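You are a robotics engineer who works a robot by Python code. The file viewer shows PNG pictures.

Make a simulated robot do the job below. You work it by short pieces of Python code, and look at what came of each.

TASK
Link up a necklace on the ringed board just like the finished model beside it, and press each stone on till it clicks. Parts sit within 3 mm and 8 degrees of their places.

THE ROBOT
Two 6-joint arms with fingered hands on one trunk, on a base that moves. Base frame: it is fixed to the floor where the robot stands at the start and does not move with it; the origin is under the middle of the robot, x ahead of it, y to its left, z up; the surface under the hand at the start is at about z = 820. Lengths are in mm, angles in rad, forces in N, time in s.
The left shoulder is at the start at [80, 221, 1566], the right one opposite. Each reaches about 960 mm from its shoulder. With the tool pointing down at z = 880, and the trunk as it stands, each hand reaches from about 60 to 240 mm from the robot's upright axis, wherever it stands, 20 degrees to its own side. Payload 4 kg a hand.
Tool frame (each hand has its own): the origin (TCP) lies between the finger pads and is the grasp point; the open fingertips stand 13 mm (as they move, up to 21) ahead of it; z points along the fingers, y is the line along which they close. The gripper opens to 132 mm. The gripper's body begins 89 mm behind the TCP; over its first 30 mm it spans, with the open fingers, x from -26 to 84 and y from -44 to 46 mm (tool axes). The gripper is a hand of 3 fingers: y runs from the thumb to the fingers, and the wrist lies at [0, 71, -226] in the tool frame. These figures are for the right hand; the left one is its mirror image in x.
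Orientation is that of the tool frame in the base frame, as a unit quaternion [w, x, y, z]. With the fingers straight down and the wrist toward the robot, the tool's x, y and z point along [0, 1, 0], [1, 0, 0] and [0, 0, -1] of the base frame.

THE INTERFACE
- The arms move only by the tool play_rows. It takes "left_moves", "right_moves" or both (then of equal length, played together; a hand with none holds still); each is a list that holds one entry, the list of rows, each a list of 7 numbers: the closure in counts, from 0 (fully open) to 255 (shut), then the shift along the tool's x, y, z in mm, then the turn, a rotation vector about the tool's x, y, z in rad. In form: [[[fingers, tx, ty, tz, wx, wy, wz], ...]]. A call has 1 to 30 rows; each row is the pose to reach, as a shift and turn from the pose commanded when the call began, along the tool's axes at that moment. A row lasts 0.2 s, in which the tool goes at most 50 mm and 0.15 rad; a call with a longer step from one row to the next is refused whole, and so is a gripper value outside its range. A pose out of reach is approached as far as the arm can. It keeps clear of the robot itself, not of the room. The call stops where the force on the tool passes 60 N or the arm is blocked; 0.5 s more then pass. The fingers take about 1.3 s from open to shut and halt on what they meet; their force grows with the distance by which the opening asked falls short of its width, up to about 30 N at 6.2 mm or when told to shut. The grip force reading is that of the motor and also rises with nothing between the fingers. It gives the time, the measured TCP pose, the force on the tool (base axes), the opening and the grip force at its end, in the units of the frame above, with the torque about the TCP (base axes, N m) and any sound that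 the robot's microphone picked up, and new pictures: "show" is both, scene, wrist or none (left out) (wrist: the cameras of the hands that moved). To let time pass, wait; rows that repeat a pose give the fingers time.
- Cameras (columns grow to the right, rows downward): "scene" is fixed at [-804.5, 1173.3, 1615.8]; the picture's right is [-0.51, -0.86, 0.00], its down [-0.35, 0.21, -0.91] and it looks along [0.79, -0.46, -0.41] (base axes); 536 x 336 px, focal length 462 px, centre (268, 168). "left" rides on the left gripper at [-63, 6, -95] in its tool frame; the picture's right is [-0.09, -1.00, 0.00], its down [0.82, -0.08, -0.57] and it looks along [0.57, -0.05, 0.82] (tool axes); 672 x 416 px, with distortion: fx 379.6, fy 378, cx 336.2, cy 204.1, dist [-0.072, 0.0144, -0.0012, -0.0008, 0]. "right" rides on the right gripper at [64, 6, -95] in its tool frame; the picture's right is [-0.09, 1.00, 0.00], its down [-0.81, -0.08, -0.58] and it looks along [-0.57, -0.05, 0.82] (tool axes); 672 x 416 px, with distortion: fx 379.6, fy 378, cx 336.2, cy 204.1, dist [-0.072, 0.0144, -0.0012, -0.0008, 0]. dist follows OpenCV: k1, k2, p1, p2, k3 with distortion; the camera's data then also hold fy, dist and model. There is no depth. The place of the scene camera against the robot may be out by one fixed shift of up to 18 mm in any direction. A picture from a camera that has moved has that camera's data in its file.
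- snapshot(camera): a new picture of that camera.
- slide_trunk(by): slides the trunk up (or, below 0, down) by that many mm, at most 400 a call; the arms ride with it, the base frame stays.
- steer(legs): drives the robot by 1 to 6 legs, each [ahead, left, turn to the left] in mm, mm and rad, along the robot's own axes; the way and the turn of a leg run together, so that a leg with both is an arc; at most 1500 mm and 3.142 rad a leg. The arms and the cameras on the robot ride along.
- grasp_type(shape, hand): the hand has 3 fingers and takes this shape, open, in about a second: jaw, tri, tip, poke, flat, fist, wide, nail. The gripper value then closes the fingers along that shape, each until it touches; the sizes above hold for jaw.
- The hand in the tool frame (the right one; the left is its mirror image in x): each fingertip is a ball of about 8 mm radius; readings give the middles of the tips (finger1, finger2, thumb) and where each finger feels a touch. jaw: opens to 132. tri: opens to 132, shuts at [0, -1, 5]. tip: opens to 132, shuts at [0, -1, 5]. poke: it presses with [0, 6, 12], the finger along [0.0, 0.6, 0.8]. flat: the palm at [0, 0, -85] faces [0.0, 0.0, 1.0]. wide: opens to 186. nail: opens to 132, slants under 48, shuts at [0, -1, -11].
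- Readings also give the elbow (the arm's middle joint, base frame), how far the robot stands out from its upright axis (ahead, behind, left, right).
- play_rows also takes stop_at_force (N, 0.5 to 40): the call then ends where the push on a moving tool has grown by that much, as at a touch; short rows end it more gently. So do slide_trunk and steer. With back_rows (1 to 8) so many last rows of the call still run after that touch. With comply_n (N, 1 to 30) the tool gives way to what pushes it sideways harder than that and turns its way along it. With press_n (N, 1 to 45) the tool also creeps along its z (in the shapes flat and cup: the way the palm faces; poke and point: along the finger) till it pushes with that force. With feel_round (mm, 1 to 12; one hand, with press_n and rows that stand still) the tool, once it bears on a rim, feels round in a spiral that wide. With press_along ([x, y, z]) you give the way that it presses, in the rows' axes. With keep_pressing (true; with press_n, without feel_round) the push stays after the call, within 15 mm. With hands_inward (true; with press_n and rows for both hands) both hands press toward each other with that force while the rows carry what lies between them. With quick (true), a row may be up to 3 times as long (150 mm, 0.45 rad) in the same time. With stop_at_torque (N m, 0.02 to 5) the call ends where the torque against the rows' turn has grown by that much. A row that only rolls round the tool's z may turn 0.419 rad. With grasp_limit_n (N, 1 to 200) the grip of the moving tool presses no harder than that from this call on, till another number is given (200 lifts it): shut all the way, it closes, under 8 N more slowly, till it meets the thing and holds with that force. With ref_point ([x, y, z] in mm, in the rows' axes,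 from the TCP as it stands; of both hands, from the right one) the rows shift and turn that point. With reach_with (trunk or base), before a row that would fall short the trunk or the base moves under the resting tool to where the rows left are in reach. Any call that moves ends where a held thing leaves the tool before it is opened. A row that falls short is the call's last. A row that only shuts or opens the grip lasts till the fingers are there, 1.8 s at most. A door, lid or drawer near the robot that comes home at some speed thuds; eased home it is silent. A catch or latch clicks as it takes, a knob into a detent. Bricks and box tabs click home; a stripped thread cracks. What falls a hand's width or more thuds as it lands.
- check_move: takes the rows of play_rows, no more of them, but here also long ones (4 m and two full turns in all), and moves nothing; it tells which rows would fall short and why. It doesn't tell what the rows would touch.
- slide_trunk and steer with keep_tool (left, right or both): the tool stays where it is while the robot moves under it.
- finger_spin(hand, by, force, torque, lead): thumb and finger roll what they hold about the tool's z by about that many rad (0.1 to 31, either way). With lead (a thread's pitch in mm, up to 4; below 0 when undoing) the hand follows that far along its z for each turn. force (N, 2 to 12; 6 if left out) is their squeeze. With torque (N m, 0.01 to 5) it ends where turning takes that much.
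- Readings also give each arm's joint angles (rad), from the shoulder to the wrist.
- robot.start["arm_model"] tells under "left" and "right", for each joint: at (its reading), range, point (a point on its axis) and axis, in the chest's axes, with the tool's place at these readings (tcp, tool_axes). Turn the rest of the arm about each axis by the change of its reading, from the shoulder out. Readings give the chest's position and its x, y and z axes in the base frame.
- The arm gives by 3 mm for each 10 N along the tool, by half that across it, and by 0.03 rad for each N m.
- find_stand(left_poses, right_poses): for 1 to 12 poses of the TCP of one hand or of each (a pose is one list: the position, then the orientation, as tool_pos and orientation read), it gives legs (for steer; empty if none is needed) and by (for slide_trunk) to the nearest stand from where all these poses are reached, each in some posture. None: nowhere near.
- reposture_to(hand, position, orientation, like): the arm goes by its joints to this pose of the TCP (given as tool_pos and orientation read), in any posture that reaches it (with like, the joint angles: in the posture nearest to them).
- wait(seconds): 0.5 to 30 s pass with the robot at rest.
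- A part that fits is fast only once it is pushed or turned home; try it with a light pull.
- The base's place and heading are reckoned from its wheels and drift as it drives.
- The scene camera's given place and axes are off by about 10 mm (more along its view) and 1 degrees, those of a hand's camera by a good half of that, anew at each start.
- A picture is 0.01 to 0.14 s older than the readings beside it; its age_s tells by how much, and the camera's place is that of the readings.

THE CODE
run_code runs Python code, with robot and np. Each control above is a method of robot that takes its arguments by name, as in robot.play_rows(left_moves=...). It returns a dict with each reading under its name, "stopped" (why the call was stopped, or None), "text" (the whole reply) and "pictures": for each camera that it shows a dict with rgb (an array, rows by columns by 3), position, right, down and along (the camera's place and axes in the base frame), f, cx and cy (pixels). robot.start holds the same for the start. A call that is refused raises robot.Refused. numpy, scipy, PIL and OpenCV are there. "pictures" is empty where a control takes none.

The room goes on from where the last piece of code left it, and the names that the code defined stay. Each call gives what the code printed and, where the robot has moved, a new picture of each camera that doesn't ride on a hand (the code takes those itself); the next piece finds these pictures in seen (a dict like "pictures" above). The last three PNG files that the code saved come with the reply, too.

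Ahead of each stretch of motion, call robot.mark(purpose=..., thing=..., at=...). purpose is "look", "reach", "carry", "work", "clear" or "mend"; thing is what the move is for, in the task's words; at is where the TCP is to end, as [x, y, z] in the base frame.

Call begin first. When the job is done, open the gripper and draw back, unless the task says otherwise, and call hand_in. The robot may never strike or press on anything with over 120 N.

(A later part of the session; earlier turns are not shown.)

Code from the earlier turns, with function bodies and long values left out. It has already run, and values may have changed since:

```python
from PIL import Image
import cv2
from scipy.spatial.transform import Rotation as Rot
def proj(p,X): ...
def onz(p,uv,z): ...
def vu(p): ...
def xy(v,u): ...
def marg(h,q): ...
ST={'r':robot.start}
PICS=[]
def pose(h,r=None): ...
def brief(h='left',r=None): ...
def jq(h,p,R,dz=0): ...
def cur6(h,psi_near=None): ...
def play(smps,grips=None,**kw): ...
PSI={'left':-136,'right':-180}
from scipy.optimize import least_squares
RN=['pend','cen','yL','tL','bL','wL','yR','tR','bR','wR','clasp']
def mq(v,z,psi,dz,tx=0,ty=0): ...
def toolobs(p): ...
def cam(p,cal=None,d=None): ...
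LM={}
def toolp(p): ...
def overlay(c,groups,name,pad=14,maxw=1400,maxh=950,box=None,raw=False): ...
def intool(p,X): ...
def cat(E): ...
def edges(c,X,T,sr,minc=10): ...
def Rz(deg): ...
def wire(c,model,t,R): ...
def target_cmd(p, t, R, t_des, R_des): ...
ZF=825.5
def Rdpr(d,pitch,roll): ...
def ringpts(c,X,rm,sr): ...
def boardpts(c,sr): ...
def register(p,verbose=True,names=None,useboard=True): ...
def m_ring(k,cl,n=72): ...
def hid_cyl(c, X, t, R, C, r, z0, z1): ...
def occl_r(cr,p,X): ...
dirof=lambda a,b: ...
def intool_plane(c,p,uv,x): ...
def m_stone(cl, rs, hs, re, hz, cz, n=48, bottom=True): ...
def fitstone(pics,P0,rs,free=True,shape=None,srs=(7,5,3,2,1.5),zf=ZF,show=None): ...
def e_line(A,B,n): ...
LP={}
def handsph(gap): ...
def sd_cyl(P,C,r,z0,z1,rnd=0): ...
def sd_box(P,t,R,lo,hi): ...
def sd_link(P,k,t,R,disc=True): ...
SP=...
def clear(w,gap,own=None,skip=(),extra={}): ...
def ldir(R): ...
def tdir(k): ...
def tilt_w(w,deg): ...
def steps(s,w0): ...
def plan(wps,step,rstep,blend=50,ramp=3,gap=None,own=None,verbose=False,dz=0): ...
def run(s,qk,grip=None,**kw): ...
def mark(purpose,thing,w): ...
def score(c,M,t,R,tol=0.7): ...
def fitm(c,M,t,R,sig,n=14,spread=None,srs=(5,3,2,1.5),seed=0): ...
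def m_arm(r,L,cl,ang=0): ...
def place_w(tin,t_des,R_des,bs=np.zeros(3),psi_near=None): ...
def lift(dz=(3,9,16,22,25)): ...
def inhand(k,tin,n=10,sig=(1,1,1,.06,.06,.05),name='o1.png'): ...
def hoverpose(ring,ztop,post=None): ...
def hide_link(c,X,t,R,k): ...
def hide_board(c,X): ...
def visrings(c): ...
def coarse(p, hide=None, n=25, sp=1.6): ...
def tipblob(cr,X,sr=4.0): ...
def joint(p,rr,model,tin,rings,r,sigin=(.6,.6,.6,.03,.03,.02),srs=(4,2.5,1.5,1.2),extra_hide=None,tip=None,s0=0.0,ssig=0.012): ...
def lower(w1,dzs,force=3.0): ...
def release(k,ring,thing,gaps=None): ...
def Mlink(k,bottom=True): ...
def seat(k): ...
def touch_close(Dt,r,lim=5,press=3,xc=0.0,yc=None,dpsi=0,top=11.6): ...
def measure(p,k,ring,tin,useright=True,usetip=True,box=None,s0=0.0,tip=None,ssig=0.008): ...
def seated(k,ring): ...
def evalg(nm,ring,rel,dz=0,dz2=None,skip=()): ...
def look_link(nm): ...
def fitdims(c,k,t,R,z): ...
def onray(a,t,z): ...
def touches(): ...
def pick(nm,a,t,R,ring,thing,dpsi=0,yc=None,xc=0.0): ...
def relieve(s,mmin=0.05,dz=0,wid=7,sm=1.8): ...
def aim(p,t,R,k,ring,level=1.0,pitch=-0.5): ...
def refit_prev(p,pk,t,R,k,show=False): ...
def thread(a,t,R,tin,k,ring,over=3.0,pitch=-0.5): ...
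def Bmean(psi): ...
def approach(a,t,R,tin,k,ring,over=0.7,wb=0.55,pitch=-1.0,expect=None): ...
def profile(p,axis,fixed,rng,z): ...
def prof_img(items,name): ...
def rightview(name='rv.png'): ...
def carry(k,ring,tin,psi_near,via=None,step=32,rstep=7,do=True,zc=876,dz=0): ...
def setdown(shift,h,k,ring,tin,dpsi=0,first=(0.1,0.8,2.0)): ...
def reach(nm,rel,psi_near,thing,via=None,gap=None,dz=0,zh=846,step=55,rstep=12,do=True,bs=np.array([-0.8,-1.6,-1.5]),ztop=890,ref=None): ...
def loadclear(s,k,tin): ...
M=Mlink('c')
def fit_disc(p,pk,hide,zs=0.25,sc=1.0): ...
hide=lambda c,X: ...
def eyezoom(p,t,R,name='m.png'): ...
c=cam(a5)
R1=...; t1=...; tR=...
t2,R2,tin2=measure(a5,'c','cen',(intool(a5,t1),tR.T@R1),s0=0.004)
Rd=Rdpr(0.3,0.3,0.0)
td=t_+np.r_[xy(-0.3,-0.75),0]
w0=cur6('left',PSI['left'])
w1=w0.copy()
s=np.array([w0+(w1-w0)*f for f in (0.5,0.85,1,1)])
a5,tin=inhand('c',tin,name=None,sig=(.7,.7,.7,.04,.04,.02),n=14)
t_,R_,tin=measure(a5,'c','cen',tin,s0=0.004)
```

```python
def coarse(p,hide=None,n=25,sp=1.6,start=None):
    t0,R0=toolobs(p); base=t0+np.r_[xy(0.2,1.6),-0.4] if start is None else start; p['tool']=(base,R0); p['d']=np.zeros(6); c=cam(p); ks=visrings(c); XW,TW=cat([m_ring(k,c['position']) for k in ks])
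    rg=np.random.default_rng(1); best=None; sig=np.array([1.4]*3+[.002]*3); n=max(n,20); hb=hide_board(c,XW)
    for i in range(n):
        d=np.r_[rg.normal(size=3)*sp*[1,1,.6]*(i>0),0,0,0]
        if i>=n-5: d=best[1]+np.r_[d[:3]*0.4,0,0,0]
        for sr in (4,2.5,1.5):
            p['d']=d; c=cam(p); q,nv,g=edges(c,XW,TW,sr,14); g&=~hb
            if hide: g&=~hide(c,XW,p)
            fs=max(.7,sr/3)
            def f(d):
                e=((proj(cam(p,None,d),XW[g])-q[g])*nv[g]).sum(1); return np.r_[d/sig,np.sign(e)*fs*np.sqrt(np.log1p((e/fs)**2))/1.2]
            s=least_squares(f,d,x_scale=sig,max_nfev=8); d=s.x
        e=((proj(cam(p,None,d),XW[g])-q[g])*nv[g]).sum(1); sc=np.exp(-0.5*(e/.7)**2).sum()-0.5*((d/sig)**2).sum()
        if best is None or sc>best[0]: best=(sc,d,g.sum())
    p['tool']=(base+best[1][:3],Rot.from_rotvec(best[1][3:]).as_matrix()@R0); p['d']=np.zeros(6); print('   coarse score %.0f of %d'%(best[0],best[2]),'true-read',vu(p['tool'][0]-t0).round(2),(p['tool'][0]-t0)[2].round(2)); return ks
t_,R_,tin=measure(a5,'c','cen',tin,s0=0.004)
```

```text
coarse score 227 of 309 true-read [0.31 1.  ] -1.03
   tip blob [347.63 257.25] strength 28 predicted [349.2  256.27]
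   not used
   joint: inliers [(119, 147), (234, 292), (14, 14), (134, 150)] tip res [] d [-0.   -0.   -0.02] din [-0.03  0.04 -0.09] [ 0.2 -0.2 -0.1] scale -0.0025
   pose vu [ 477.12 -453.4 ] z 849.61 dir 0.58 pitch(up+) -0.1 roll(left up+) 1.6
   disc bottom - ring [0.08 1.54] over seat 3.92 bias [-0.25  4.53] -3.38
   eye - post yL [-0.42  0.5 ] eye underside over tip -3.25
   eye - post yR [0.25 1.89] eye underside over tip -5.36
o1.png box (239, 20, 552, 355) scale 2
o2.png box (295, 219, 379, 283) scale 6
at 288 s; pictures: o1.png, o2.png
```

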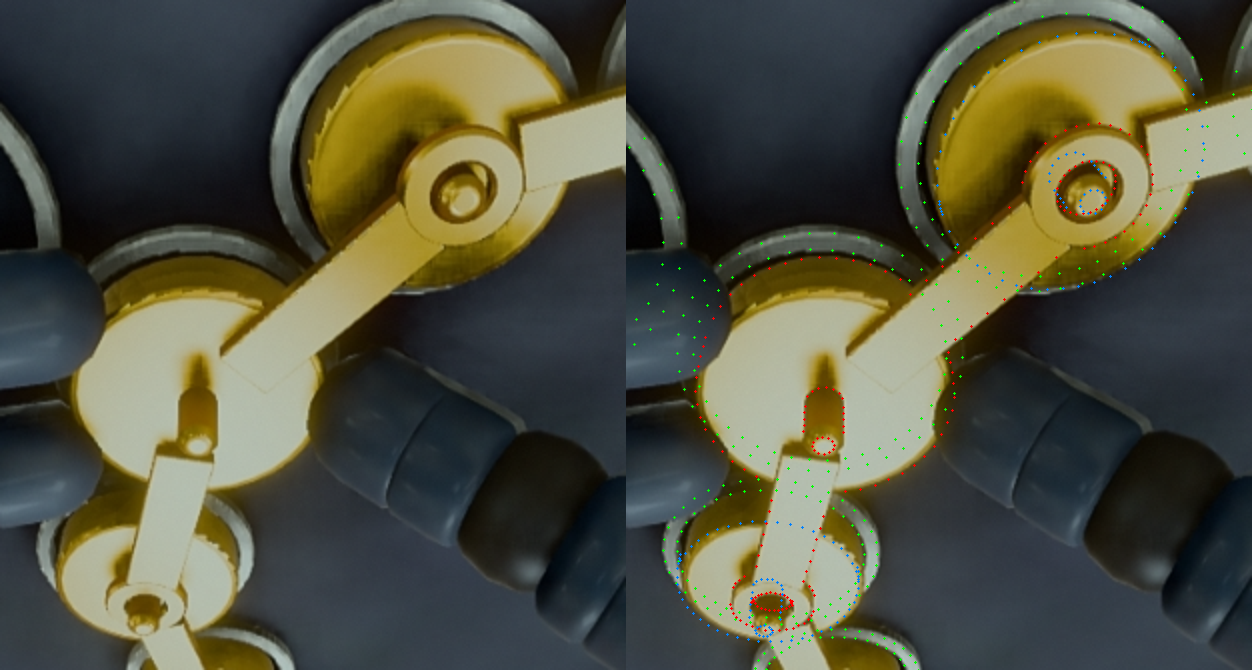

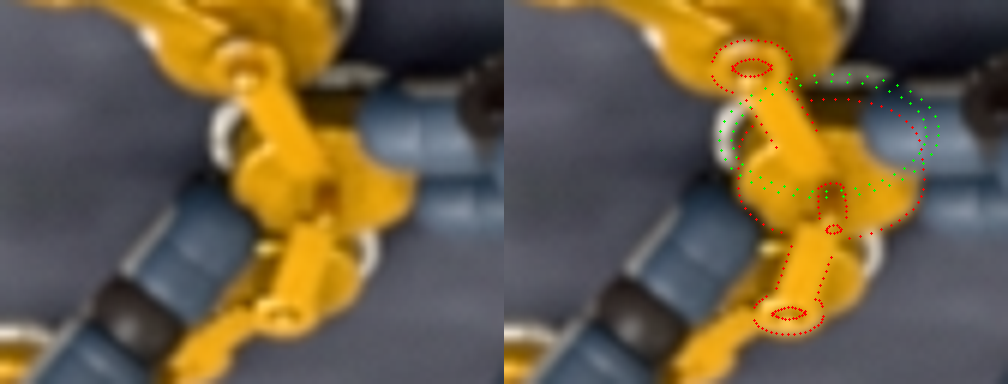

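```python
w1=cur6('left',PSI['left']); w1[:2]+=xy(0.0,-0.7)
lower(w1,np.array([0.3,1.2,2.2,3.0,3.6]),force=3.0)
a6,tin=inhand('c',tin,name=None,sig=(.7,.7,.7,.04,.04,.02),n=14); t_,R_,tin=measure(a6,'c','cen',tin,s0=0.002)
```

```text
left t=289.6 pos [659.5 -35.3 836.2] vu [ 477.9 -455.9] psi -157.0 zax [-0.03   0.005 -1.   ] F [-0.7, 0.1, 1.7] gap 25.8 gf 8.4 stopped None
   >> left_touch: [[-7.0, 15.1, -5.6], [8.9, 15.3, -5.3], [0.3, -15.1, -10.8]]
   score 107 of 210   pose vu [ 477.42 -455.59] z 847.88 dir 0.67 pitch(up+) -1.1 roll(left up+) 0.3
   in tool [ -0.72  -0.19 -11.54] turn vs before [-1.4  0.9  0.1]
   coarse score 233 of 317 true-read [0.22 0.84] -0.67
   tip blob [348.09 254.01] strength 80 predicted [348.61 253.99]
   joint: inliers [(121, 145), (248, 299), (14, 14), (99, 133)] tip res [0.35 0.04] d [ 0.01  0.02 -0.03] din [ 0.06 -0.08  0.06] [-0.7  0.   0.2] scale 0.0008
   pose vu [ 477.78 -454.78] z 847.05 dir 0.30 pitch(up+) -1.7 roll(left up+) -0.2
   disc bottom - ring [ 0.5 -0.1] over seat 1.36 bias [0.07 3.96] -1.75
   eye - post yL [ 0.45 -0.8 ] eye underside over tip -7.26
   eye - post yR [0.75 0.32] eye underside over tip -7.05
o1.png box (238, 15, 559, 357) scale 2
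o2.png box (294, 215, 378, 279) scale 6
at 290 s; pictures: scene, o1.png, o2.png
```

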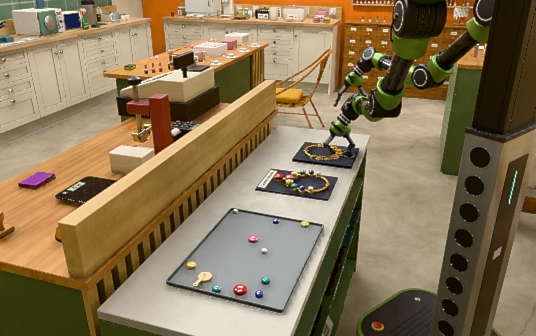

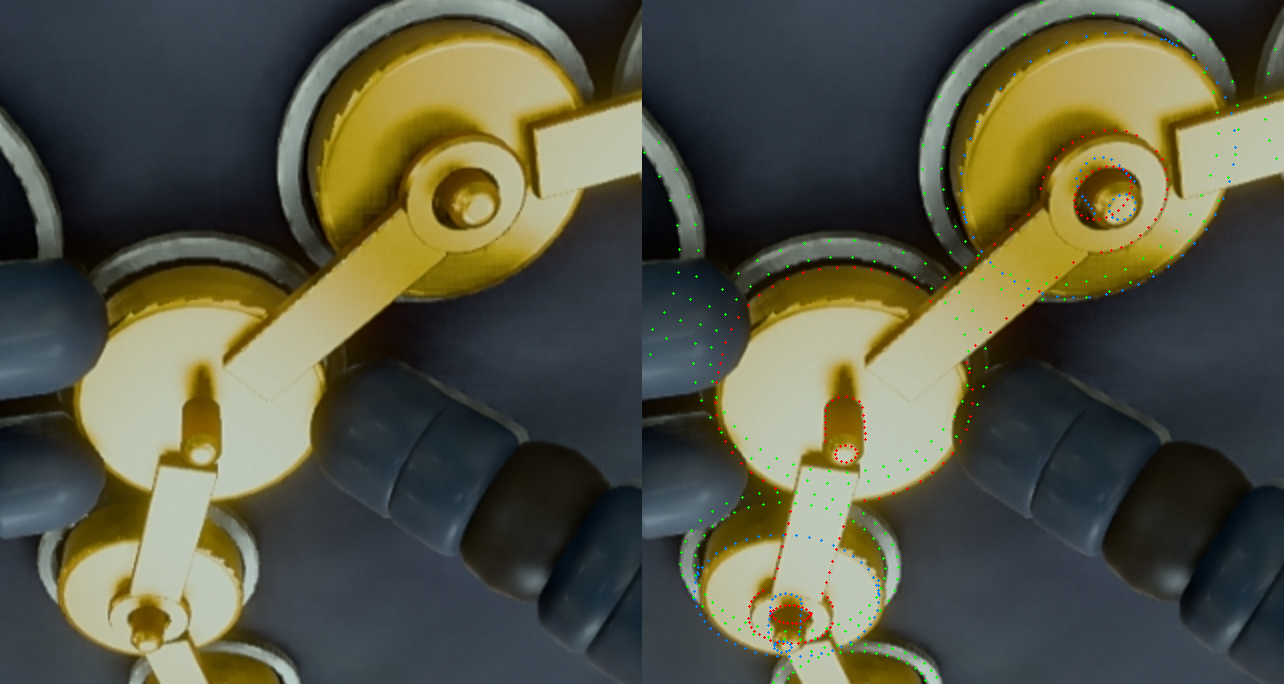

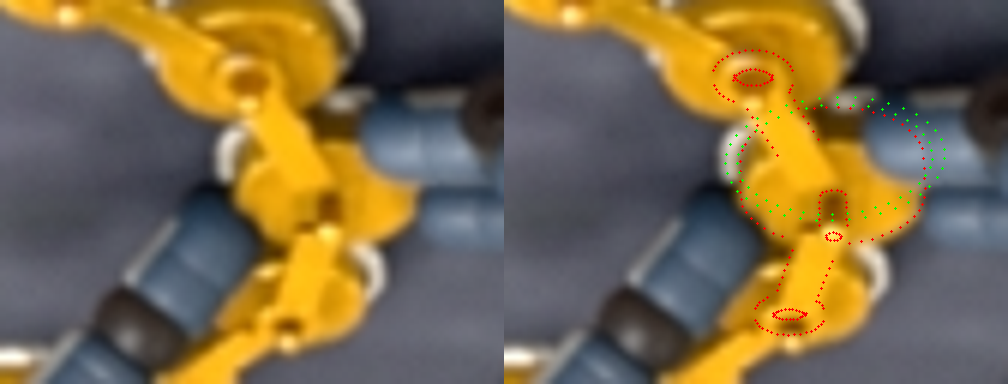

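```python
a7=release('c','cen','centre link for the pink stone')
sh=[]; x=fitstone([PICS[54],PICS[55]],(603,530),11.5,free=False,shape=(10.5,5.5),show=sh); SP['t2']=x[:2]
print('p',end=''); fitm(cam(PICS[54]),Mlink('p'),*LP['p'],sig=(3,3,.5,.003,.003,.06),n=14); print('p',end=''); fitm(cam(PICS[55]),Mlink('p'),*LP['p'],sig=(3,3,.5,.003,.003,.06),n=14)
Image.fromarray(np.hstack(sh)).save('m.png')
for dz in (-115,-160,-200):
    print('dz',dz)
    for rel in (-125,-135,-145): evalg('p','pend',rel,dz=dz)
```

```text
left t=291.0 pos [659.8 -35.3 835.8] vu [ 478.1 -456.1] psi -157.0 zax [-0.032  0.003 -0.999] F [-0.7, 1.0, 0.8] gap 38.5 gf 0.0 stopped None
   >> left_touch: [[-7.2, 22.5, -2.8], -, -]
   coarse score 265 of 363 true-read [0.23 0.79] -0.68
   score 128 of 212   pose vu [ 477.71 -454.85] z 846.26 dir 0.56 pitch(up+) -1.1 roll(left up+) -0.5
   disc - ring [ 0.69 -0.14] top over seat 0.56
o1.png box (248, 51, 523, 351) scale 2
   score 119 of 211   pose vu [ 478.03 -455.33] z 845.70 dir 0.53 pitch(up+) 0.0 roll(left up+) -0.0
o2.png box (295, 215, 379, 279) scale 6
stone vu [603.6 530.1] rs 11.50 re-rs 0.00 hz 10.50 cz 5.50 top 16.0 med 0.46 n 3 offs [-0.  -0.   0.1  0. ]
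p   score 86 of 145   pose vu [651.33 508.35] z 834.32 dir 81.57 pitch(up+) -0.1 roll(left up+) -0.1
p   score 85 of 148   pose vu [650.99 508.89] z 835.08 dir 82.07 pitch(up+) 0.0 roll(left up+) -0.1
dz -115
p pend rel -125 | pick psi -45 -- [('y2', -3.1), ('t2', 1.8)] closed [('y2', 0.1)] | place psi -125 J7 -1.18 m -0.07 -0.10 [('ByL', 11.5)]
p pend rel -135 | pick psi -55 -- [('y2', -0.7), ('t2', 8.1)] closed [('y2', 2.0)] | place psi -135 J7 -1.33 m 0.02 -0.01 [('Bcen', 7.0)]
p pend rel -145 | pick psi -65 J7 -1.64 m 0.01 [('y2', 5.1), ('p', 7.5)] closed [('p', 4.3)] | place psi -145 J7 -1.48 m 0.11  0.08 [('Bcen', 1.8)]
dz -160
p pend rel -125 | pick psi -45 -- [('y2', -3.1), ('t2', 1.8)] closed [('y2', 0.1)] | place psi -125 J7 -1.27 m -0.16 -0.19 [('ByL', 11.5)]
p pend rel -135 | pick psi -55 J7 -1.60 m 0.09 [('y2', -0.7), ('t2', 8.1)] closed [('y2', 2.0)] | place psi -135 J7 -1.42 m -0.07 -0.10 [('Bcen', 7.0)]
p pend rel -145 | pick psi -65 J7 -1.79 m 0.17 [('y2', 5.1), ('p', 7.5)] closed [('p', 4.3)] | place psi -145 J7 -1.57 m 0.02 -0.01 [('Bcen', 1.8)]
dz -200
p pend rel -125 | pick psi -45 J7 -1.51 m 0.11 [('y2', -3.1), ('t2', 1.8)] closed [('y2', 0.1)] | place psi -125 J7 -1.35 m -0.24 -0.27 [('ByL', 11.5)]
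p pend rel -135 | pick psi -55 J7 -1.70 m 0.18 [('y2', -0.7), ('t2', 8.1)] closed [('y2', 2.0)] | place psi -135 J7 -1.50 m -0.15 -0.18 [('Bcen', 7.0)]
p pend rel -145 | pick psi -65 J7 -1.87 m 0.24 [('y2', 5.1), ('p', 7.5)] closed [('p', 4.3)] | place psi -145 J7 -1.65 m -0.06 -0.08 [('Bcen', 1.8)]
at 291 s; pictures: scene, o1.png, o2.png, m.png
```

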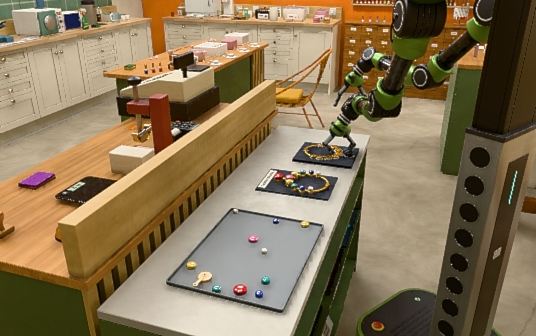

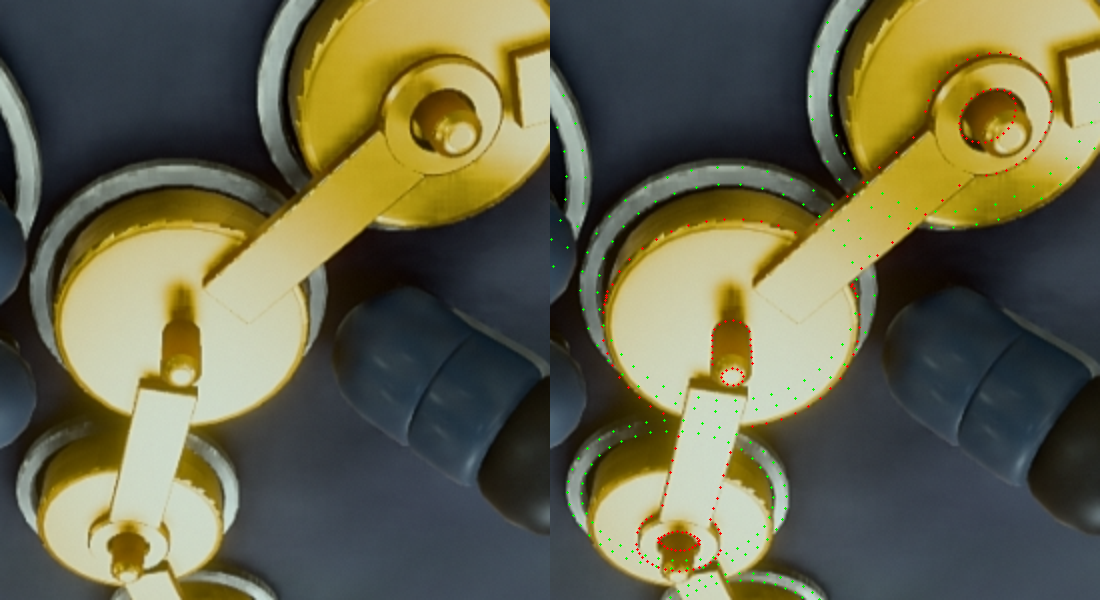

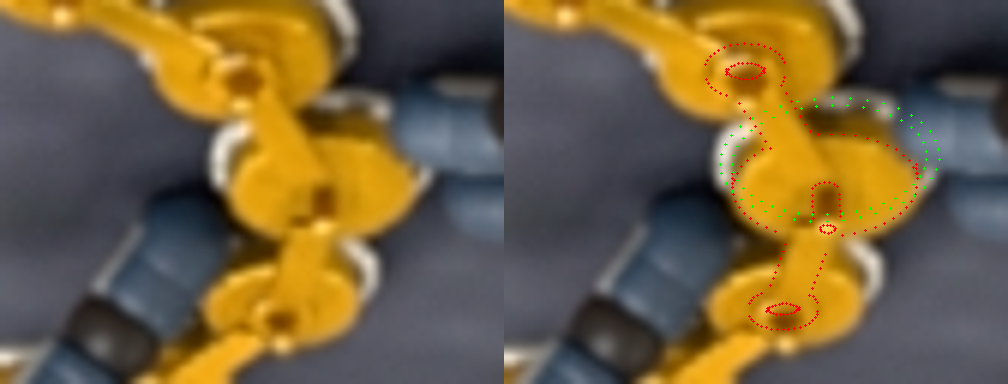

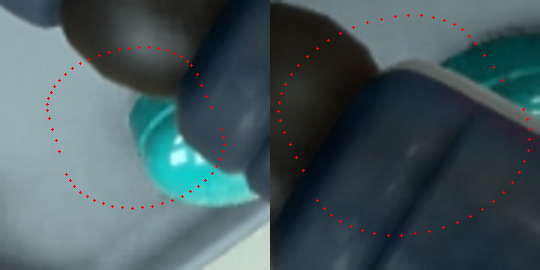

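```python
import inspect
# which pictures see pendant and t2
X=np.array([np.r_[xy(651,508.6),834],np.r_[xy(606,540),834]])
for p in PICS:
    if p.get('cam')!='left': continue
    try:
        c=cam(p); uv=proj(c,X); d=(X-c['position'])@c['along']
        if (d>0).all() and ((uv>5)&(uv<[667,411])).all(1).any() and d.min()<420: print(p['id'],uv.round().tolist(),d.round(),vu(c['position']).round(),c['position'][2].round())
    except Exception as e: print(p['id'],e)
```

```text
8 [[567.0, 279.0], [618.0, 243.0]] [350. 324.] [389. 288.] 1076.0
9 [[665.0, 168.0], [720.0, 111.0]] [302. 272.] [437. 275.] 1095.0
54 [[398.0, 370.0], [508.0, 337.0]] [185. 169.] [507. 406.] 936.0
55 [[422.0, 343.0], [570.0, 294.0]] [142. 125.] [550. 427.] 919.0
56 [[427.0, 363.0], [585.0, 312.0]] [134. 117.] [551. 427.] 909.0
57 [[421.0, 322.0], [562.0, 272.0]] [148. 132.] [552. 426.] 927.0
132 [[537.0, 446.0], [610.0, 408.0]] [228. 200.] [380. 414.] 931.0
133 [[544.0, 436.0], [617.0, 396.0]] [226. 198.] [385. 414.] 933.0
at 291 s; pictures: none, as the robot has not moved
```

```python
ims=[]
for i in (8,54,55,57):
    c=cam(PICS[i]); t,R=LP['p']
    C=np.r_[SP['t2'],ZF]; X,T=m_stone(c['position']-C,11.5,8,11.5,9,7)
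    ims.append(overlay(c,[wire(c,Mlink('p'),t,R),X+C],None,box=(0,0,672,416),maxw=672))
Image.fromarray(np.vstack([np.hstack(ims[:2]),np.hstack(ims[2:])])).save('o1.png')
```

```text
at 291 s; pictures: o1.png
```

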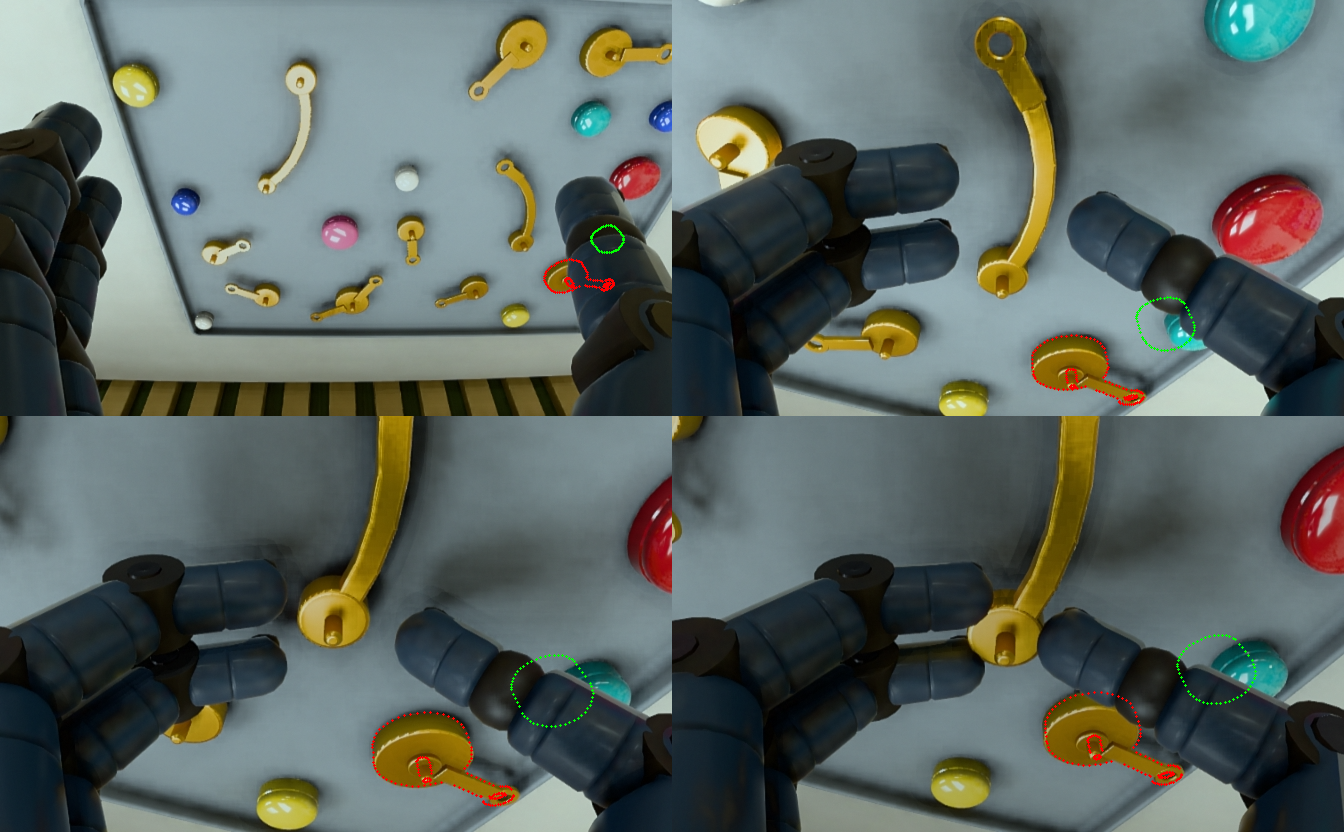

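```python
ims=[]
for i,uv in ((54,(523,329)),(55,(594,272)),(57,(578,256))):
    c=cam(PICS[i]); X=onz(c,np.array(uv,float),ZF+8)[0]; print(i,vu(X).round(1))
for i,box in ((54,(450,270,570,390)),(55,(520,210,660,340)),(57,(510,190,650,320))):
    c=cam(PICS[i]); C=np.r_[xy(610,543),ZF]; X,T=m_stone(c['position']-C,11.5,8,11.5,9,7)
    im=overlay(c,[X+C],None,box=box,maxw=500); ims.append(cv2.resize(im,(480,480)))
Image.fromarray(np.hstack(ims)).save('o1.png')
```

```text
54 [598.9 542.9]
55 [595.1 540. ]
57 [598. 540.]
at 291 s; pictures: o1.png
```

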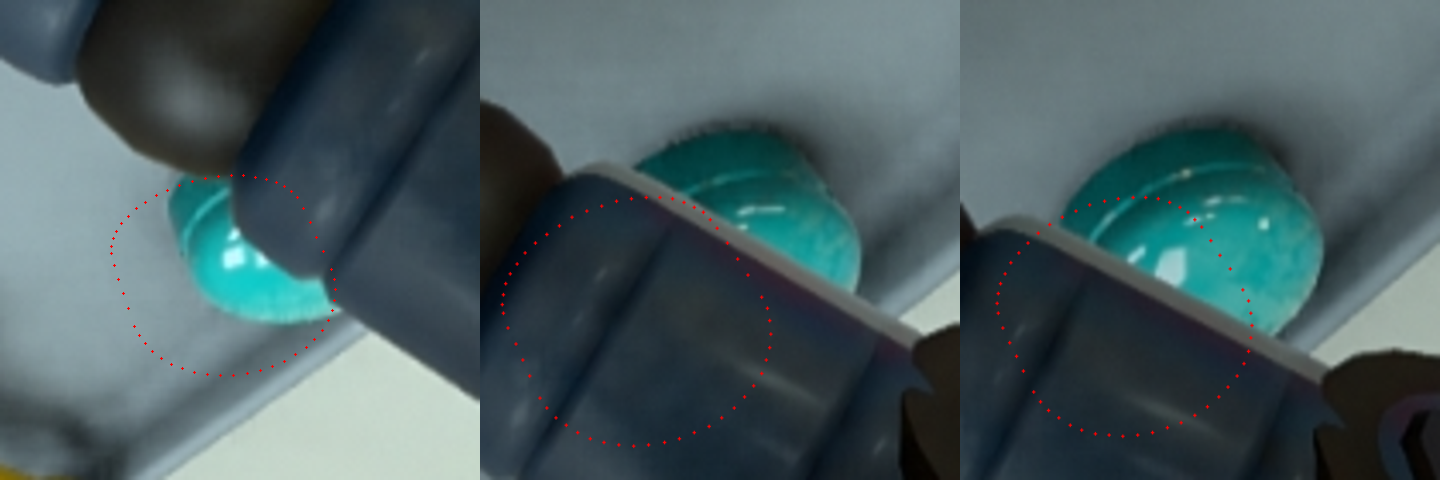

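```python
SP['t2']=xy(597,541)
ims=[]
for i,box in ((54,(450,270,570,390)),(55,(520,210,660,340)),(57,(510,190,650,320))):
    c=cam(PICS[i]); C=np.r_[SP['t2'],ZF]; X,T=m_stone(c['position']-C,11.5,8,11.5,9,7)
    im=overlay(c,[X+C],None,box=box,maxw=500); ims.append(cv2.resize(im,(480,480)))
Image.fromarray(np.hstack(ims)).save('o1.png')
LP['p']=(LP['p'][0],Rz(81.0))
print(vu(LP['p'][0]),LP['p'][0][2])
for dz in (-70,-115,-160):
    print('dz',dz)
    for rel in (-150,-140,-130,-120,-105,-90,-70,60,75,90,100,110,120,135,150,180):
        evalg('p','pend',rel,dz)
```

```text
[651.93100666 509.41880685] 833.825321112536
dz -70
p pend rel -150 | pick psi -69 -- [('p', 5.1), ('y2', 7.6)] closed [('p', 2.4)] | place psi -150 J7 -1.47 m 0.25  0.22 [('Bcen', -0.7)]
p pend rel -140 | pick psi -59 -- [('y2', 1.2), ('p', 9.7)] closed [('y2', 3.5)] | place psi -140 J7 -1.32 m 0.16  0.13 [('Bcen', 4.4)]
p pend rel -130 | pick psi -49 -- [('y2', -2.7), ('t2', 6.1)] closed [('y2', 0.4)] | place psi -130 J7 -1.17 m 0.08  0.04 [('Bcen', 9.7)]
p pend rel -120 | pick psi -39 -- [('y2', -2.7), ('t2', 1.8)] closed [('y2', 0.6)] | place psi -120 J7 -1.01 m 0.01 -0.03 [('ByL', 13.8)]
p pend rel -105 | pick psi -24 -- [('y2', -2.3), ('t2', 1.4)] closed [('y2', 0.9)] | place psi -105 J7 -0.76 m -0.09 -0.13 [('Bcen', 22.5)]
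p pend rel -90 | pick psi -9 -- [('y2', -2.1), ('t2', 8.0)] closed [('y2', 0.9)] | place psi -90 J7 -0.49 m -0.15 -0.20 [('Bcen', 16.7)]
p pend rel -70 | pick psi 11 -- [('y2', 9.6), ('p', 10.3)] closed [('p', 5.1)] | place psi -70 J7 -0.12 m -0.19 -0.24 [('Bcen', 7.0)]
p pend rel 60 | pick psi 141 -- [('t2', -3.6), ('y2', 2.3)] closed [('t2', -0.4)] | place psi 60 J7 2.02 m 0.53  0.55 [('Bcen', 1.0)]
p pend rel 75 | pick psi 156 -- [('t2', -2.7), ('y2', 2.5)] closed [('t2', 0.5)] | place psi 75 J7 2.27 m 0.56  0.58 [('Bcen', 8.4)]
p pend rel 90 | pick psi 171 -- [('t2', -3.2), ('y2', 9.4)] closed [('t2', -0.4)] | place psi 90 J7 2.56 m 0.44  0.43 [('Bcen', 15.8)]
p pend rel 100 | pick psi 181 J7 1.86 m -0.03 [('t2', 1.2), ('y2', 16.3)] closed [('t2', 3.1)] | place psi 100 J7 2.77 m 0.23  0.22 [('Bcen', 20.5)]
p pend rel 110 | pick psi 191 J7 2.14 m 0.08 [('t2', 8.1), ('p', 18.9)] closed [('t2', 8.9)] | place psi 110 J7 2.99 m 0.01  0.00 [('ByR', 18.7)]
p pend rel 120 | pick psi 201 J7 2.39 m 0.13 [('t2', 16.0), ('p', 16.3)] closed [('p', 11.6)] | place psi 120 J7 -3.06 m -0.06 -0.06 [('ByR', 13.0)]
p pend rel 135 | pick psi 216 J7 2.80 m 0.17 [('p', 11.0), ('rim', 21.2)] closed [('p', 7.1)] | place psi 135 J7 -2.72 m 0.28  0.27 [('Bcen', 5.9)]
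p pend rel 150 | pick psi 231 J7 -3.04 m -0.04 [('p', 4.1), ('rim', 14.6)] closed [('p', 1.3)] | place psi 150 J7 -2.42 m 0.58  0.56 [('Bcen', -1.8)]
p pend rel 180 | pick psi 261 J7 -2.23 m 0.11 [('p', -8.1), ('rim', 8.9)] closed [('p', -8.1)] | place psi 180 J7 -1.91 m 0.52  0.52 [('Bcen', -5.6)]
dz -115
p pend rel -150 | pick psi -69 J7 -1.73 m 0.06 [('p', 5.1), ('y2', 7.6)] closed [('p', 2.4)] | place psi -150 J7 -1.55 m 0.16  0.13 [('Bcen', -0.7)]
p pend rel -140 | pick psi -59 -- [('y2', 1.2), ('p', 9.7)] closed [('y2', 3.5)] | place psi -140 J7 -1.41 m 0.06  0.03 [('Bcen', 4.4)]
p pend rel -130 | pick psi -49 -- [('y2', -2.7), ('t2', 6.1)] closed [('y2', 0.4)] | place psi -130 J7 -1.26 m -0.02 -0.06 [('Bcen', 9.7)]
p pend rel -120 | pick psi -39 -- [('y2', -2.7), ('t2', 1.8)] closed [('y2', 0.6)] | place psi -120 J7 -1.10 m -0.11 -0.14 [('ByL', 13.8)]
p pend rel -105 | pick psi -24 -- [('y2', -2.3), ('t2', 1.4)] closed [('y2', 0.9)] | place psi -105 J7 -0.84 m -0.21 -0.25 [('Bcen', 22.5)]
p pend rel -90 | pick psi -9 -- [('y2', -2.1), ('t2', 8.0)] closed [('y2', 0.9)] | place psi -90 J7 -0.55 m -0.29 -0.33 [('Bcen', 16.7)]
p pend rel -70 | pick psi 11 -- [('y2', 9.6), ('p', 10.3)] closed [('p', 5.1)] | place psi -70 J7 -0.14 m -0.34 -0.38 [('Bcen', 7.0)]
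p pend rel 60 | pick psi 141 -- [('t2', -3.6), ('y2', 2.3)] closed [('t2', -0.4)] | place psi 60 J7 2.09 m 0.52  0.48 [('Bcen', 1.0)]
p pend rel 75 | pick psi 156 -- [('t2', -2.7), ('y2', 2.5)] closed [('t2', 0.5)] | place psi 75 J7 2.34 m 0.62  0.61 [('Bcen', 8.4)]
p pend rel 90 | pick psi 171 J7 1.86 m 0.11 [('t2', -3.2), ('y2', 9.4)] closed [('t2', -0.4)] | place psi 90 J7 2.61 m 0.40  0.38 [('Bcen', 15.8)]
p pend rel 100 | pick psi 181 J7 2.07 m 0.18 [('t2', 1.2), ('y2', 16.3)] closed [('t2', 3.1)] | place psi 100 J7 2.80 m 0.20  0.19 [('Bcen', 20.5)]
p pend rel 110 | pick psi 191 J7 2.27 m 0.22 [('t2', 8.1), ('p', 18.9)] closed [('t2', 8.9)] | place psi 110 J7 3.01 m -0.00 -0.01 [('ByR', 18.7)]
p pend rel 120 | pick psi 201 J7 2.49 m 0.25 [('t2', 16.0), ('p', 16.3)] closed [('p', 11.6)] | place psi 120 J7 -3.07 m -0.07 -0.07 [('ByR', 13.0)]
p pend rel 135 | pick psi 216 J7 2.85 m 0.15 [('p', 11.0), ('rim', 21.2)] closed [('p', 7.1)] | place psi 135 J7 -2.76 m 0.24  0.23 [('Bcen', 5.9)]
p pend rel 150 | pick psi 231 J7 -3.06 m -0.05 [('p', 4.1), ('rim', 14.6)] closed [('p', 1.3)] | place psi 150 J7 -2.48 m 0.53  0.51 [('Bcen', -1.8)]
p pend rel 180 | pick psi 261 J7 -2.34 m 0.23 [('p', -8.1), ('rim', 8.9)] closed [('p', -8.1)] | place psi 180 J7 -1.99 m 0.45  0.42 [('Bcen', -5.6)]
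dz -160
p pend rel -150 | pick psi -69 J7 -1.85 m 0.19 [('p', 5.1), ('y2', 7.6)] closed [('p', 2.4)] | place psi -150 J7 -1.64 m 0.07  0.04 [('Bcen', -0.7)]
p pend rel -140 | pick psi -59 J7 -1.67 m 0.13 [('y2', 1.2), ('p', 9.7)] closed [('y2', 3.5)] | place psi -140 J7 -1.50 m -0.03 -0.06 [('Bcen', 4.4)]
p pend rel -130 | pick psi -49 J7 -1.46 m 0.01 [('y2', -2.7), ('t2', 6.1)] closed [('y2', 0.4)] | place psi -130 J7 -1.35 m -0.12 -0.15 [('Bcen', 9.7)]
p pend rel -120 | pick psi -39 -- [('y2', -2.7), ('t2', 1.8)] closed [('y2', 0.6)] | place psi -120 J7 -1.19 m -0.20 -0.23 [('ByL', 13.8)]
p pend rel -105 | pick psi -24 -- [('y2', -2.3), ('t2', 1.4)] closed [('y2', 0.9)] | place psi -105 J7 -0.92 m -0.32 -0.35 [('Bcen', 22.5)]
p pend rel -90 | pick psi -9 -- [('y2', -2.1), ('t2', 8.0)] closed [('y2', 0.9)] | place psi -90 J7 -0.62 m -0.40 -0.44 [('Bcen', 16.7)]
p pend rel -70 | pick psi 11 -- [('y2', 9.6), ('p', 10.3)] closed [('p', 5.1)] | place psi -70 J7 -0.15 m -0.46 -0.50 [('Bcen', 7.0)]
p pend rel 60 | pick psi 141 -- [('t2', -3.6), ('y2', 2.3)] closed [('t2', -0.4)] | place psi 60 J7 2.16 m 0.42  0.39 [('Bcen', 1.0)]
p pend rel 75 | pick psi 156 J7 1.70 m 0.13 [('t2', -2.7), ('y2', 2.5)] closed [('t2', 0.5)] | place psi 75 J7 2.40 m 0.54  0.51 [('Bcen', 8.4)]
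p pend rel 90 | pick psi 171 J7 1.97 m 0.22 [('t2', -3.2), ('y2', 9.4)] closed [('t2', -0.4)] | place psi 90 J7 2.65 m 0.35  0.34 [('Bcen', 15.8)]
p pend rel 100 | pick psi 181 J7 2.16 m 0.27 [('t2', 1.2), ('y2', 16.3)] closed [('t2', 3.1)] | place psi 100 J7 2.83 m 0.17  0.16 [('Bcen', 20.5)]
p pend rel 110 | pick psi 191 J7 2.35 m 0.30 [('t2', 8.1), ('p', 18.9)] closed [('t2', 8.9)] | place psi 110 J7 3.02 m -0.02 -0.02 [('ByR', 18.7)]
p pend rel 120 | pick psi 201 J7 2.55 m 0.32 [('t2', 16.0), ('p', 16.3)] closed [('p', 11.6)] | place psi 120 J7 -3.07 m -0.07 -0.07 [('ByR', 13.0)]
p pend rel 135 | pick psi 216 J7 2.88 m 0.12 [('p', 11.0), ('rim', 21.2)] closed [('p', 7.1)] | place psi 135 J7 -2.79 m 0.21  0.20 [('Bcen', 5.9)]
p pend rel 150 | pick psi 231 J7 -3.06 m -0.06 [('p', 4.1), ('rim', 14.6)] closed [('p', 1.3)] | place psi 150 J7 -2.53 m 0.47  0.46 [('Bcen', -1.8)]
p pend rel 180 | pick psi 261 J7 -2.42 m 0.31 [('p', -8.1), ('rim', 8.9)] closed [('p', -8.1)] | place psi 180 J7 -2.06 m 0.35  0.32 [('Bcen', -5.6)]
at 291 s; pictures: o1.png
```

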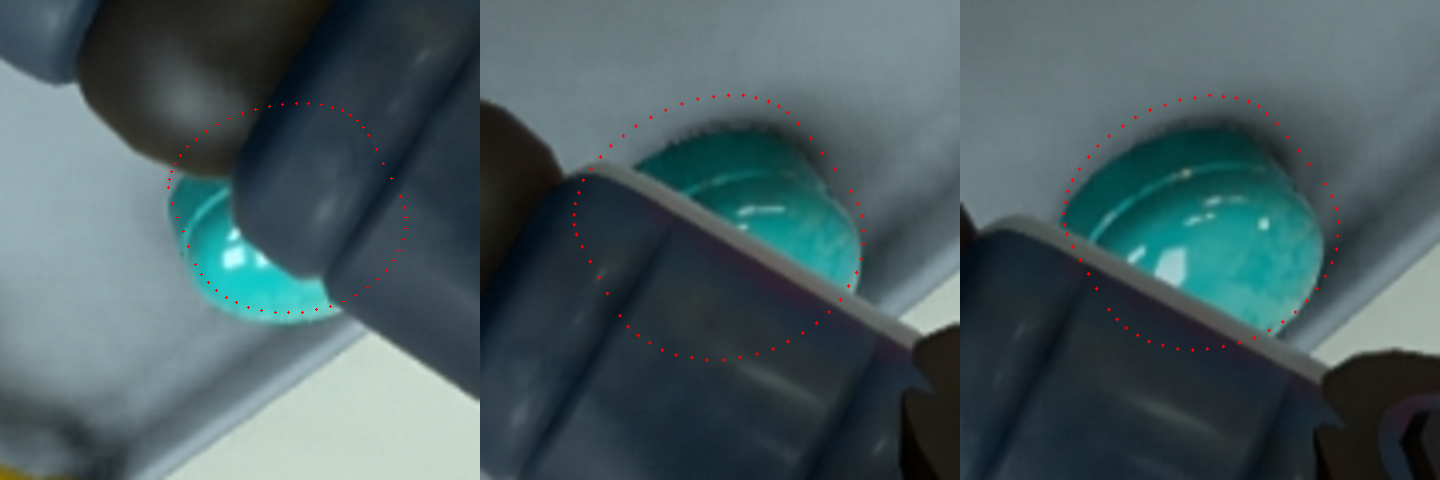

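```python
SP['t2']=xy(600.5,543.5)
for dz in (-130,-145,-160):
    for rel in (-146,-143): evalg('p','pend',rel,dz,dz+72)
pr,Rr=pose('right')
for dz in (0,-50,-80,-120,-150,-170):
    q=jq('right',pr,Rr,dz); print('right',dz,None if q is None else (q.round(2),round(marg('right',q),2)))
print(np.array(ST['r']['right_joint angles']).round(2))
for dz in (-75,):
    for v,u in ((650,500),(620,350),(590,200),(560,50),(530,-100),(500,-250),(450,-400)):
        print(dz,v,u,' '.join('%d:%.2f'%(ps,mq((v,u),885,ps,dz)[0]) for ps in range(-60,-211,-15)))
for dz in (0,-40,-75,-100):
    print('dz',dz)
    for nm,C in SP.items():
        print('  ',nm,vu(C).round(),' '.join('%d:%.2f'%(ps,mq(vu(C),823,ps,dz)[0]) for ps in range(-60,-191,-15)))
    for k in RN:
        if k in LM and k!='clasp': print('  ',k,' '.join('%d:%.2f'%(ps,mq(vu(LM[k]),850,ps,dz)[0]) for ps in range(-120,-241,-15)))
```

```text
b1 [560. 168.] -60:0.28 -75:0.44 -90:0.60 -105:0.63 -120:0.65 -135:0.45 -150:0.05 -165:0.09 -180:0.48
   b2 [485. 523.] -60:0.19 -75:0.25 -90:0.29 -105:0.28 -120:-0.12 -135:0.20 -150:0.17 -165:0.15 -180:0.13
   t1 [491. 469.] -60:0.33 -75:0.37 -90:0.38 -105:0.35 -120:-0.06 -135:0.20 -150:0.23 -165:0.20 -180:0.18
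   t2 [600. 544.] -60:-9.00 -75:-9.00 -90:-9.00 -105:-9.00 -120:-9.00 -135:-9.00 -150:-9.00 -165:-9.00 -180:-9.00
   y1 [467. 157.] -60:0.29 -75:0.46 -90:0.64 -105:0.74 -120:0.73 -135:0.36 -150:-0.08 -165:0.26 -180:0.65
   y2 [709. 475.] -60:-9.00 -75:-9.00 -90:-9.00 -105:-9.00 -120:-9.00 -135:-9.00 -150:-9.00 -165:-9.00 -180:-9.00
   p [593. 292.] -60:0.40 -75:0.44 -90:0.48 -105:0.51 -120:0.51 -135:0.13 -150:0.00 -165:0.40 -180:0.51
   r [541. 526.] -60:-9.00 -75:0.08 -90:0.16 -105:0.20 -120:-0.02 -135:0.21 -150:0.18 -165:0.13 -180:-0.01
   pend -120:0.17 -135:0.27 -150:0.34 -165:0.39 -180:0.43 -195:0.47 -210:0.49 -225:0.32 -240:-0.06
   cen -120:0.16 -135:0.23 -150:0.29 -165:0.35 -180:0.39 -195:0.43 -210:0.46 -225:0.23 -240:-0.11
   yL -120:0.20 -135:0.32 -150:0.38 -165:0.42 -180:0.46 -195:0.49 -210:0.50 -225:0.14 -240:-0.03
   tL -120:0.22 -135:0.34 -150:0.41 -165:0.45 -180:0.48 -195:0.51 -210:0.41 -225:0.04 -240:0.07
   bL -120:0.27 -135:0.34 -150:0.39 -165:0.43 -180:0.46 -195:0.49 -210:0.33 -225:-0.05 -240:0.16
   wL -120:0.20 -135:0.27 -150:0.33 -165:0.38 -180:0.42 -195:0.45 -210:0.28 -225:-0.11 -240:0.22
   yR -120:-9.00 -135:-9.00 -150:0.13 -165:0.22 -180:0.28 -195:0.33 -210:0.36 -225:0.27 -240:-0.14
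   tR -120:-9.00 -135:-9.00 -150:-9.00 -165:-0.01 -180:0.14 -195:0.21 -210:0.26 -225:0.26 -240:-0.11
   bR -120:-9.00 -135:-9.00 -150:-9.00 -165:-9.00 -180:-9.00 -195:0.09 -210:0.16 -225:0.19 -240:-0.05
   wR -120:-9.00 -135:-9.00 -150:-9.00 -165:-9.00 -180:-9.00 -195:-9.00 -210:0.09 -225:0.13 -240:0.04
dz -40
   w1 [712. 153.] -60:0.28 -75:0.35 -90:0.40 -105:0.44 -120:0.47 -135:0.50 -150:0.23 -165:-0.13 -180:0.24
   w2 [539. 341.] -60:0.47 -75:0.55 -90:0.58 -105:0.59 -120:0.26 -135:-0.11 -150:0.20 -165:0.45 -180:0.42
   b1 [560. 168.] -60:0.19 -75:0.35 -90:0.51 -105:0.68 -120:0.71 -135:0.40 -150:0.03 -165:0.07 -180:0.43
   b2 [485. 523.] -60:0.30 -75:0.33 -90:0.31 -105:0.24 -120:-0.12 -135:0.20 -150:0.17 -165:0.15 -180:0.13
   t1 [491. 469.] -60:0.41 -75:0.41 -90:0.38 -105:0.30 -120:-0.07 -135:0.17 -150:0.23 -165:0.20 -180:0.18
   t2 [600. 544.] -60:-9.00 -75:-9.00 -90:-9.00 -105:0.08 -120:0.10 -135:0.11 -150:0.07 -165:-9.00 -180:-9.00
   y1 [467. 157.] -60:0.20 -75:0.37 -90:0.55 -105:0.73 -120:0.67 -135:0.32 -150:-0.09 -165:0.23 -180:0.59
   y2 [709. 475.] -60:-9.00 -75:-9.00 -90:-9.00 -105:-9.00 -120:-9.00 -135:-9.00 -150:-9.00 -165:-9.00 -180:-9.00
   p [593. 292.] -60:0.39 -75:0.51 -90:0.55 -105:0.57 -120:0.45 -135:0.11 -150:-0.01 -165:0.35 -180:0.58
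   r [541. 526.] -60:0.15 -75:0.22 -90:0.27 -105:0.30 -120:-0.03 -135:0.17 -150:0.26 -165:0.24 -180:0.19
   pend -120:0.05 -135:0.16 -150:0.29 -165:0.44 -180:0.50 -195:0.53 -210:0.56 -225:0.28 -240:-0.06
   cen -120:0.13 -135:0.24 -150:0.37 -165:0.42 -180:0.46 -195:0.50 -210:0.52 -225:0.19 -240:-0.12
   yL -120:0.09 -135:0.22 -150:0.36 -165:0.49 -180:0.53 -195:0.56 -210:0.45 -225:0.12 -240:-0.04
   tL -120:0.11 -135:0.24 -150:0.39 -165:0.51 -180:0.55 -195:0.57 -210:0.36 -225:0.02 -240:0.05
   bL -120:0.16 -135:0.29 -150:0.44 -165:0.49 -180:0.53 -195:0.55 -210:0.29 -225:-0.06 -240:0.14
   wL -120:0.23 -135:0.35 -150:0.40 -165:0.45 -180:0.48 -195:0.51 -210:0.24 -225:-0.11 -240:0.19
   yR -120:0.06 -135:0.17 -150:0.25 -165:0.31 -180:0.36 -195:0.41 -210:0.44 -225:0.23 -240:-0.14
   tR -120:-9.00 -135:-9.00 -150:0.06 -165:0.18 -180:0.25 -195:0.31 -210:0.35 -225:0.22 -240:-0.12
   bR -120:-9.00 -135:-9.00 -150:-9.00 -165:0.02 -180:0.15 -195:0.22 -210:0.27 -225:0.18 -240:-0.06
   wR -120:-9.00 -135:-9.00 -150:-9.00 -165:-9.00 -180:0.08 -195:0.17 -210:0.22 -225:0.13 -240:0.01
dz -75
   w1 [712. 153.] -60:0.19 -75:0.32 -90:0.45 -105:0.49 -120:0.53 -135:0.52 -150:0.20 -165:-0.13 -180:0.21
   w2 [539. 341.] -60:0.39 -75:0.54 -90:0.63 -105:0.54 -120:0.23 -135:-0.11 -150:0.18 -165:0.45 -180:0.42
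   b1 [560. 168.] -60:0.11 -75:0.27 -90:0.43 -105:0.60 -120:0.66 -135:0.36 -150:0.02 -165:0.05 -180:0.39
   b2 [485. 523.] -60:0.35 -75:0.33 -90:0.31 -105:0.21 -120:-0.12 -135:0.20 -150:0.17 -165:0.15 -180:0.13
   t1 [491. 469.] -60:0.42 -75:0.41 -90:0.38 -105:0.27 -120:-0.07 -135:0.15 -150:0.23 -165:0.20 -180:0.18
   t2 [600. 544.] -60:-9.00 -75:0.05 -90:0.15 -105:0.20 -120:0.06 -135:0.08 -150:0.20 -165:0.14 -180:0.04
   y1 [467. 157.] -60:0.12 -75:0.29 -90:0.47 -105:0.64 -120:0.62 -135:0.29 -150:-0.09 -165:0.20 -180:0.55
   y2 [709. 475.] -60:-9.00 -75:-9.00 -90:-9.00 -105:-0.06 -120:0.08 -135:-0.05 -150:0.09 -165:0.03 -180:-9.00
   p [593. 292.] -60:0.31 -75:0.46 -90:0.60 -105:0.62 -120:0.41 -135:0.09 -150:-0.02 -165:0.32 -180:0.59
   r [541. 526.] -60:0.25 -75:0.30 -90:0.35 -105:0.33 -120:-0.04 -135:0.14 -150:0.26 -165:0.23 -180:0.22
   pend -120:-0.04 -135:0.08 -150:0.22 -165:0.36 -180:0.51 -195:0.58 -210:0.55 -225:0.25 -240:-0.07
   cen -120:0.03 -135:0.15 -150:0.28 -165:0.43 -180:0.51 -195:0.55 -210:0.48 -225:0.17 -240:-0.12
   yL -120:0.01 -135:0.14 -150:0.28 -165:0.43 -180:0.57 -195:0.60 -210:0.41 -225:0.10 -240:-0.05
   tL -120:0.03 -135:0.16 -150:0.31 -165:0.46 -180:0.59 -195:0.61 -210:0.33 -225:0.01 -240:0.04
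   bL -120:0.08 -135:0.21 -150:0.36 -165:0.51 -180:0.58 -195:0.55 -210:0.26 -225:-0.07 -240:0.12
   wL -120:0.14 -135:0.27 -150:0.41 -165:0.50 -180:0.53 -195:0.52 -210:0.22 -225:-0.11 -240:0.17
   yR -120:0.13 -135:0.23 -150:0.32 -165:0.37 -180:0.42 -195:0.46 -210:0.49 -225:0.20 -240:-0.14
   tR -120:-9.00 -135:0.07 -150:0.18 -165:0.26 -180:0.32 -195:0.37 -210:0.40 -225:0.19 -240:-0.12
   bR -120:-9.00 -135:-9.00 -150:0.02 -165:0.16 -180:0.24 -195:0.30 -210:0.34 -225:0.16 -240:-0.07
   wR -120:-9.00 -135:-9.00 -150:-9.00 -165:0.10 -180:0.20 -195:0.26 -210:0.30 -225:0.10 -240:-0.01
dz -100
   w1 [712. 153.] -60:0.13 -75:0.27 -90:0.41 -105:0.53 -120:0.56 -135:0.49 -150:0.18 -165:-0.13 -180:0.20
   w2 [539. 341.] -60:0.33 -75:0.49 -90:0.63 -105:0.51 -120:0.21 -135:-0.11 -150:0.16 -165:0.45 -180:0.42
   b1 [560. 168.] -60:0.06 -75:0.22 -90:0.38 -105:0.54 -120:0.62 -135:0.34 -150:0.01 -165:0.04 -180:0.36
   b2 [485. 523.] -60:0.35 -75:0.33 -90:0.31 -105:0.19 -120:-0.13 -135:0.20 -150:0.17 -165:0.15 -180:0.13
   t1 [491. 469.] -60:0.42 -75:0.40 -90:0.38 -105:0.25 -120:-0.08 -135:0.13 -150:0.23 -165:0.20 -180:0.18
   t2 [600. 544.] -60:-0.00 -75:0.15 -90:0.22 -105:0.26 -120:0.05 -135:0.06 -150:0.25 -165:0.21 -180:0.14
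   y1 [467. 157.] -60:0.07 -75:0.23 -90:0.41 -105:0.58 -120:0.58 -135:0.27 -150:-0.10 -165:0.18 -180:0.51
   y2 [709. 475.] -60:-9.00 -75:-9.00 -90:-0.05 -105:0.11 -120:0.16 -135:-0.06 -150:0.17 -165:0.14 -180:0.05
   p [593. 292.] -60:0.25 -75:0.41 -90:0.56 -105:0.66 -120:0.39 -135:0.08 -150:-0.03 -165:0.29 -180:0.58
   r [541. 526.] -60:0.30 -75:0.35 -90:0.39 -105:0.30 -120:-0.05 -135:0.13 -150:0.26 -165:0.23 -180:0.22
   pend -120:-0.10 -135:0.02 -150:0.16 -165:0.31 -180:0.45 -195:0.59 -210:0.52 -225:0.23 -240:-0.07
   cen -120:-0.03 -135:0.09 -150:0.23 -165:0.37 -180:0.52 -195:0.58 -210:0.45 -225:0.15 -240:-0.12
   yL -120:-0.05 -135:0.08 -150:0.22 -165:0.37 -180:0.52 -195:0.63 -210:0.38 -225:0.09 -240:-0.05
   tL -120:-0.03 -135:0.11 -150:0.26 -165:0.41 -180:0.55 -195:0.58 -210:0.30 -225:0.00 -240:0.03
   bL -120:0.02 -135:0.16 -150:0.31 -165:0.45 -180:0.59 -195:0.52 -210:0.24 -225:-0.07 -240:0.10
   wL -120:0.08 -135:0.22 -150:0.36 -165:0.50 -180:0.57 -195:0.49 -210:0.20 -225:-0.11 -240:0.15
   yR -120:0.06 -135:0.16 -150:0.29 -165:0.41 -180:0.46 -195:0.49 -210:0.48 -225:0.18 -240:-0.14
   tR -120:0.02 -135:0.15 -150:0.24 -165:0.31 -180:0.36 -195:0.41 -210:0.44 -225:0.17 -240:-0.12
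   bR -120:-9.00 -135:-9.00 -150:0.12 -165:0.22 -180:0.29 -195:0.34 -210:0.38 -225:0.14 -240:-0.07
   wR -120:-9.00 -135:-9.00 -150:0.04 -165:0.17 -180:0.25 -195:0.30 -210:0.34 -225:0.09 -240:-0.01
at 291 s; pictures: none, as the robot has not moved
```

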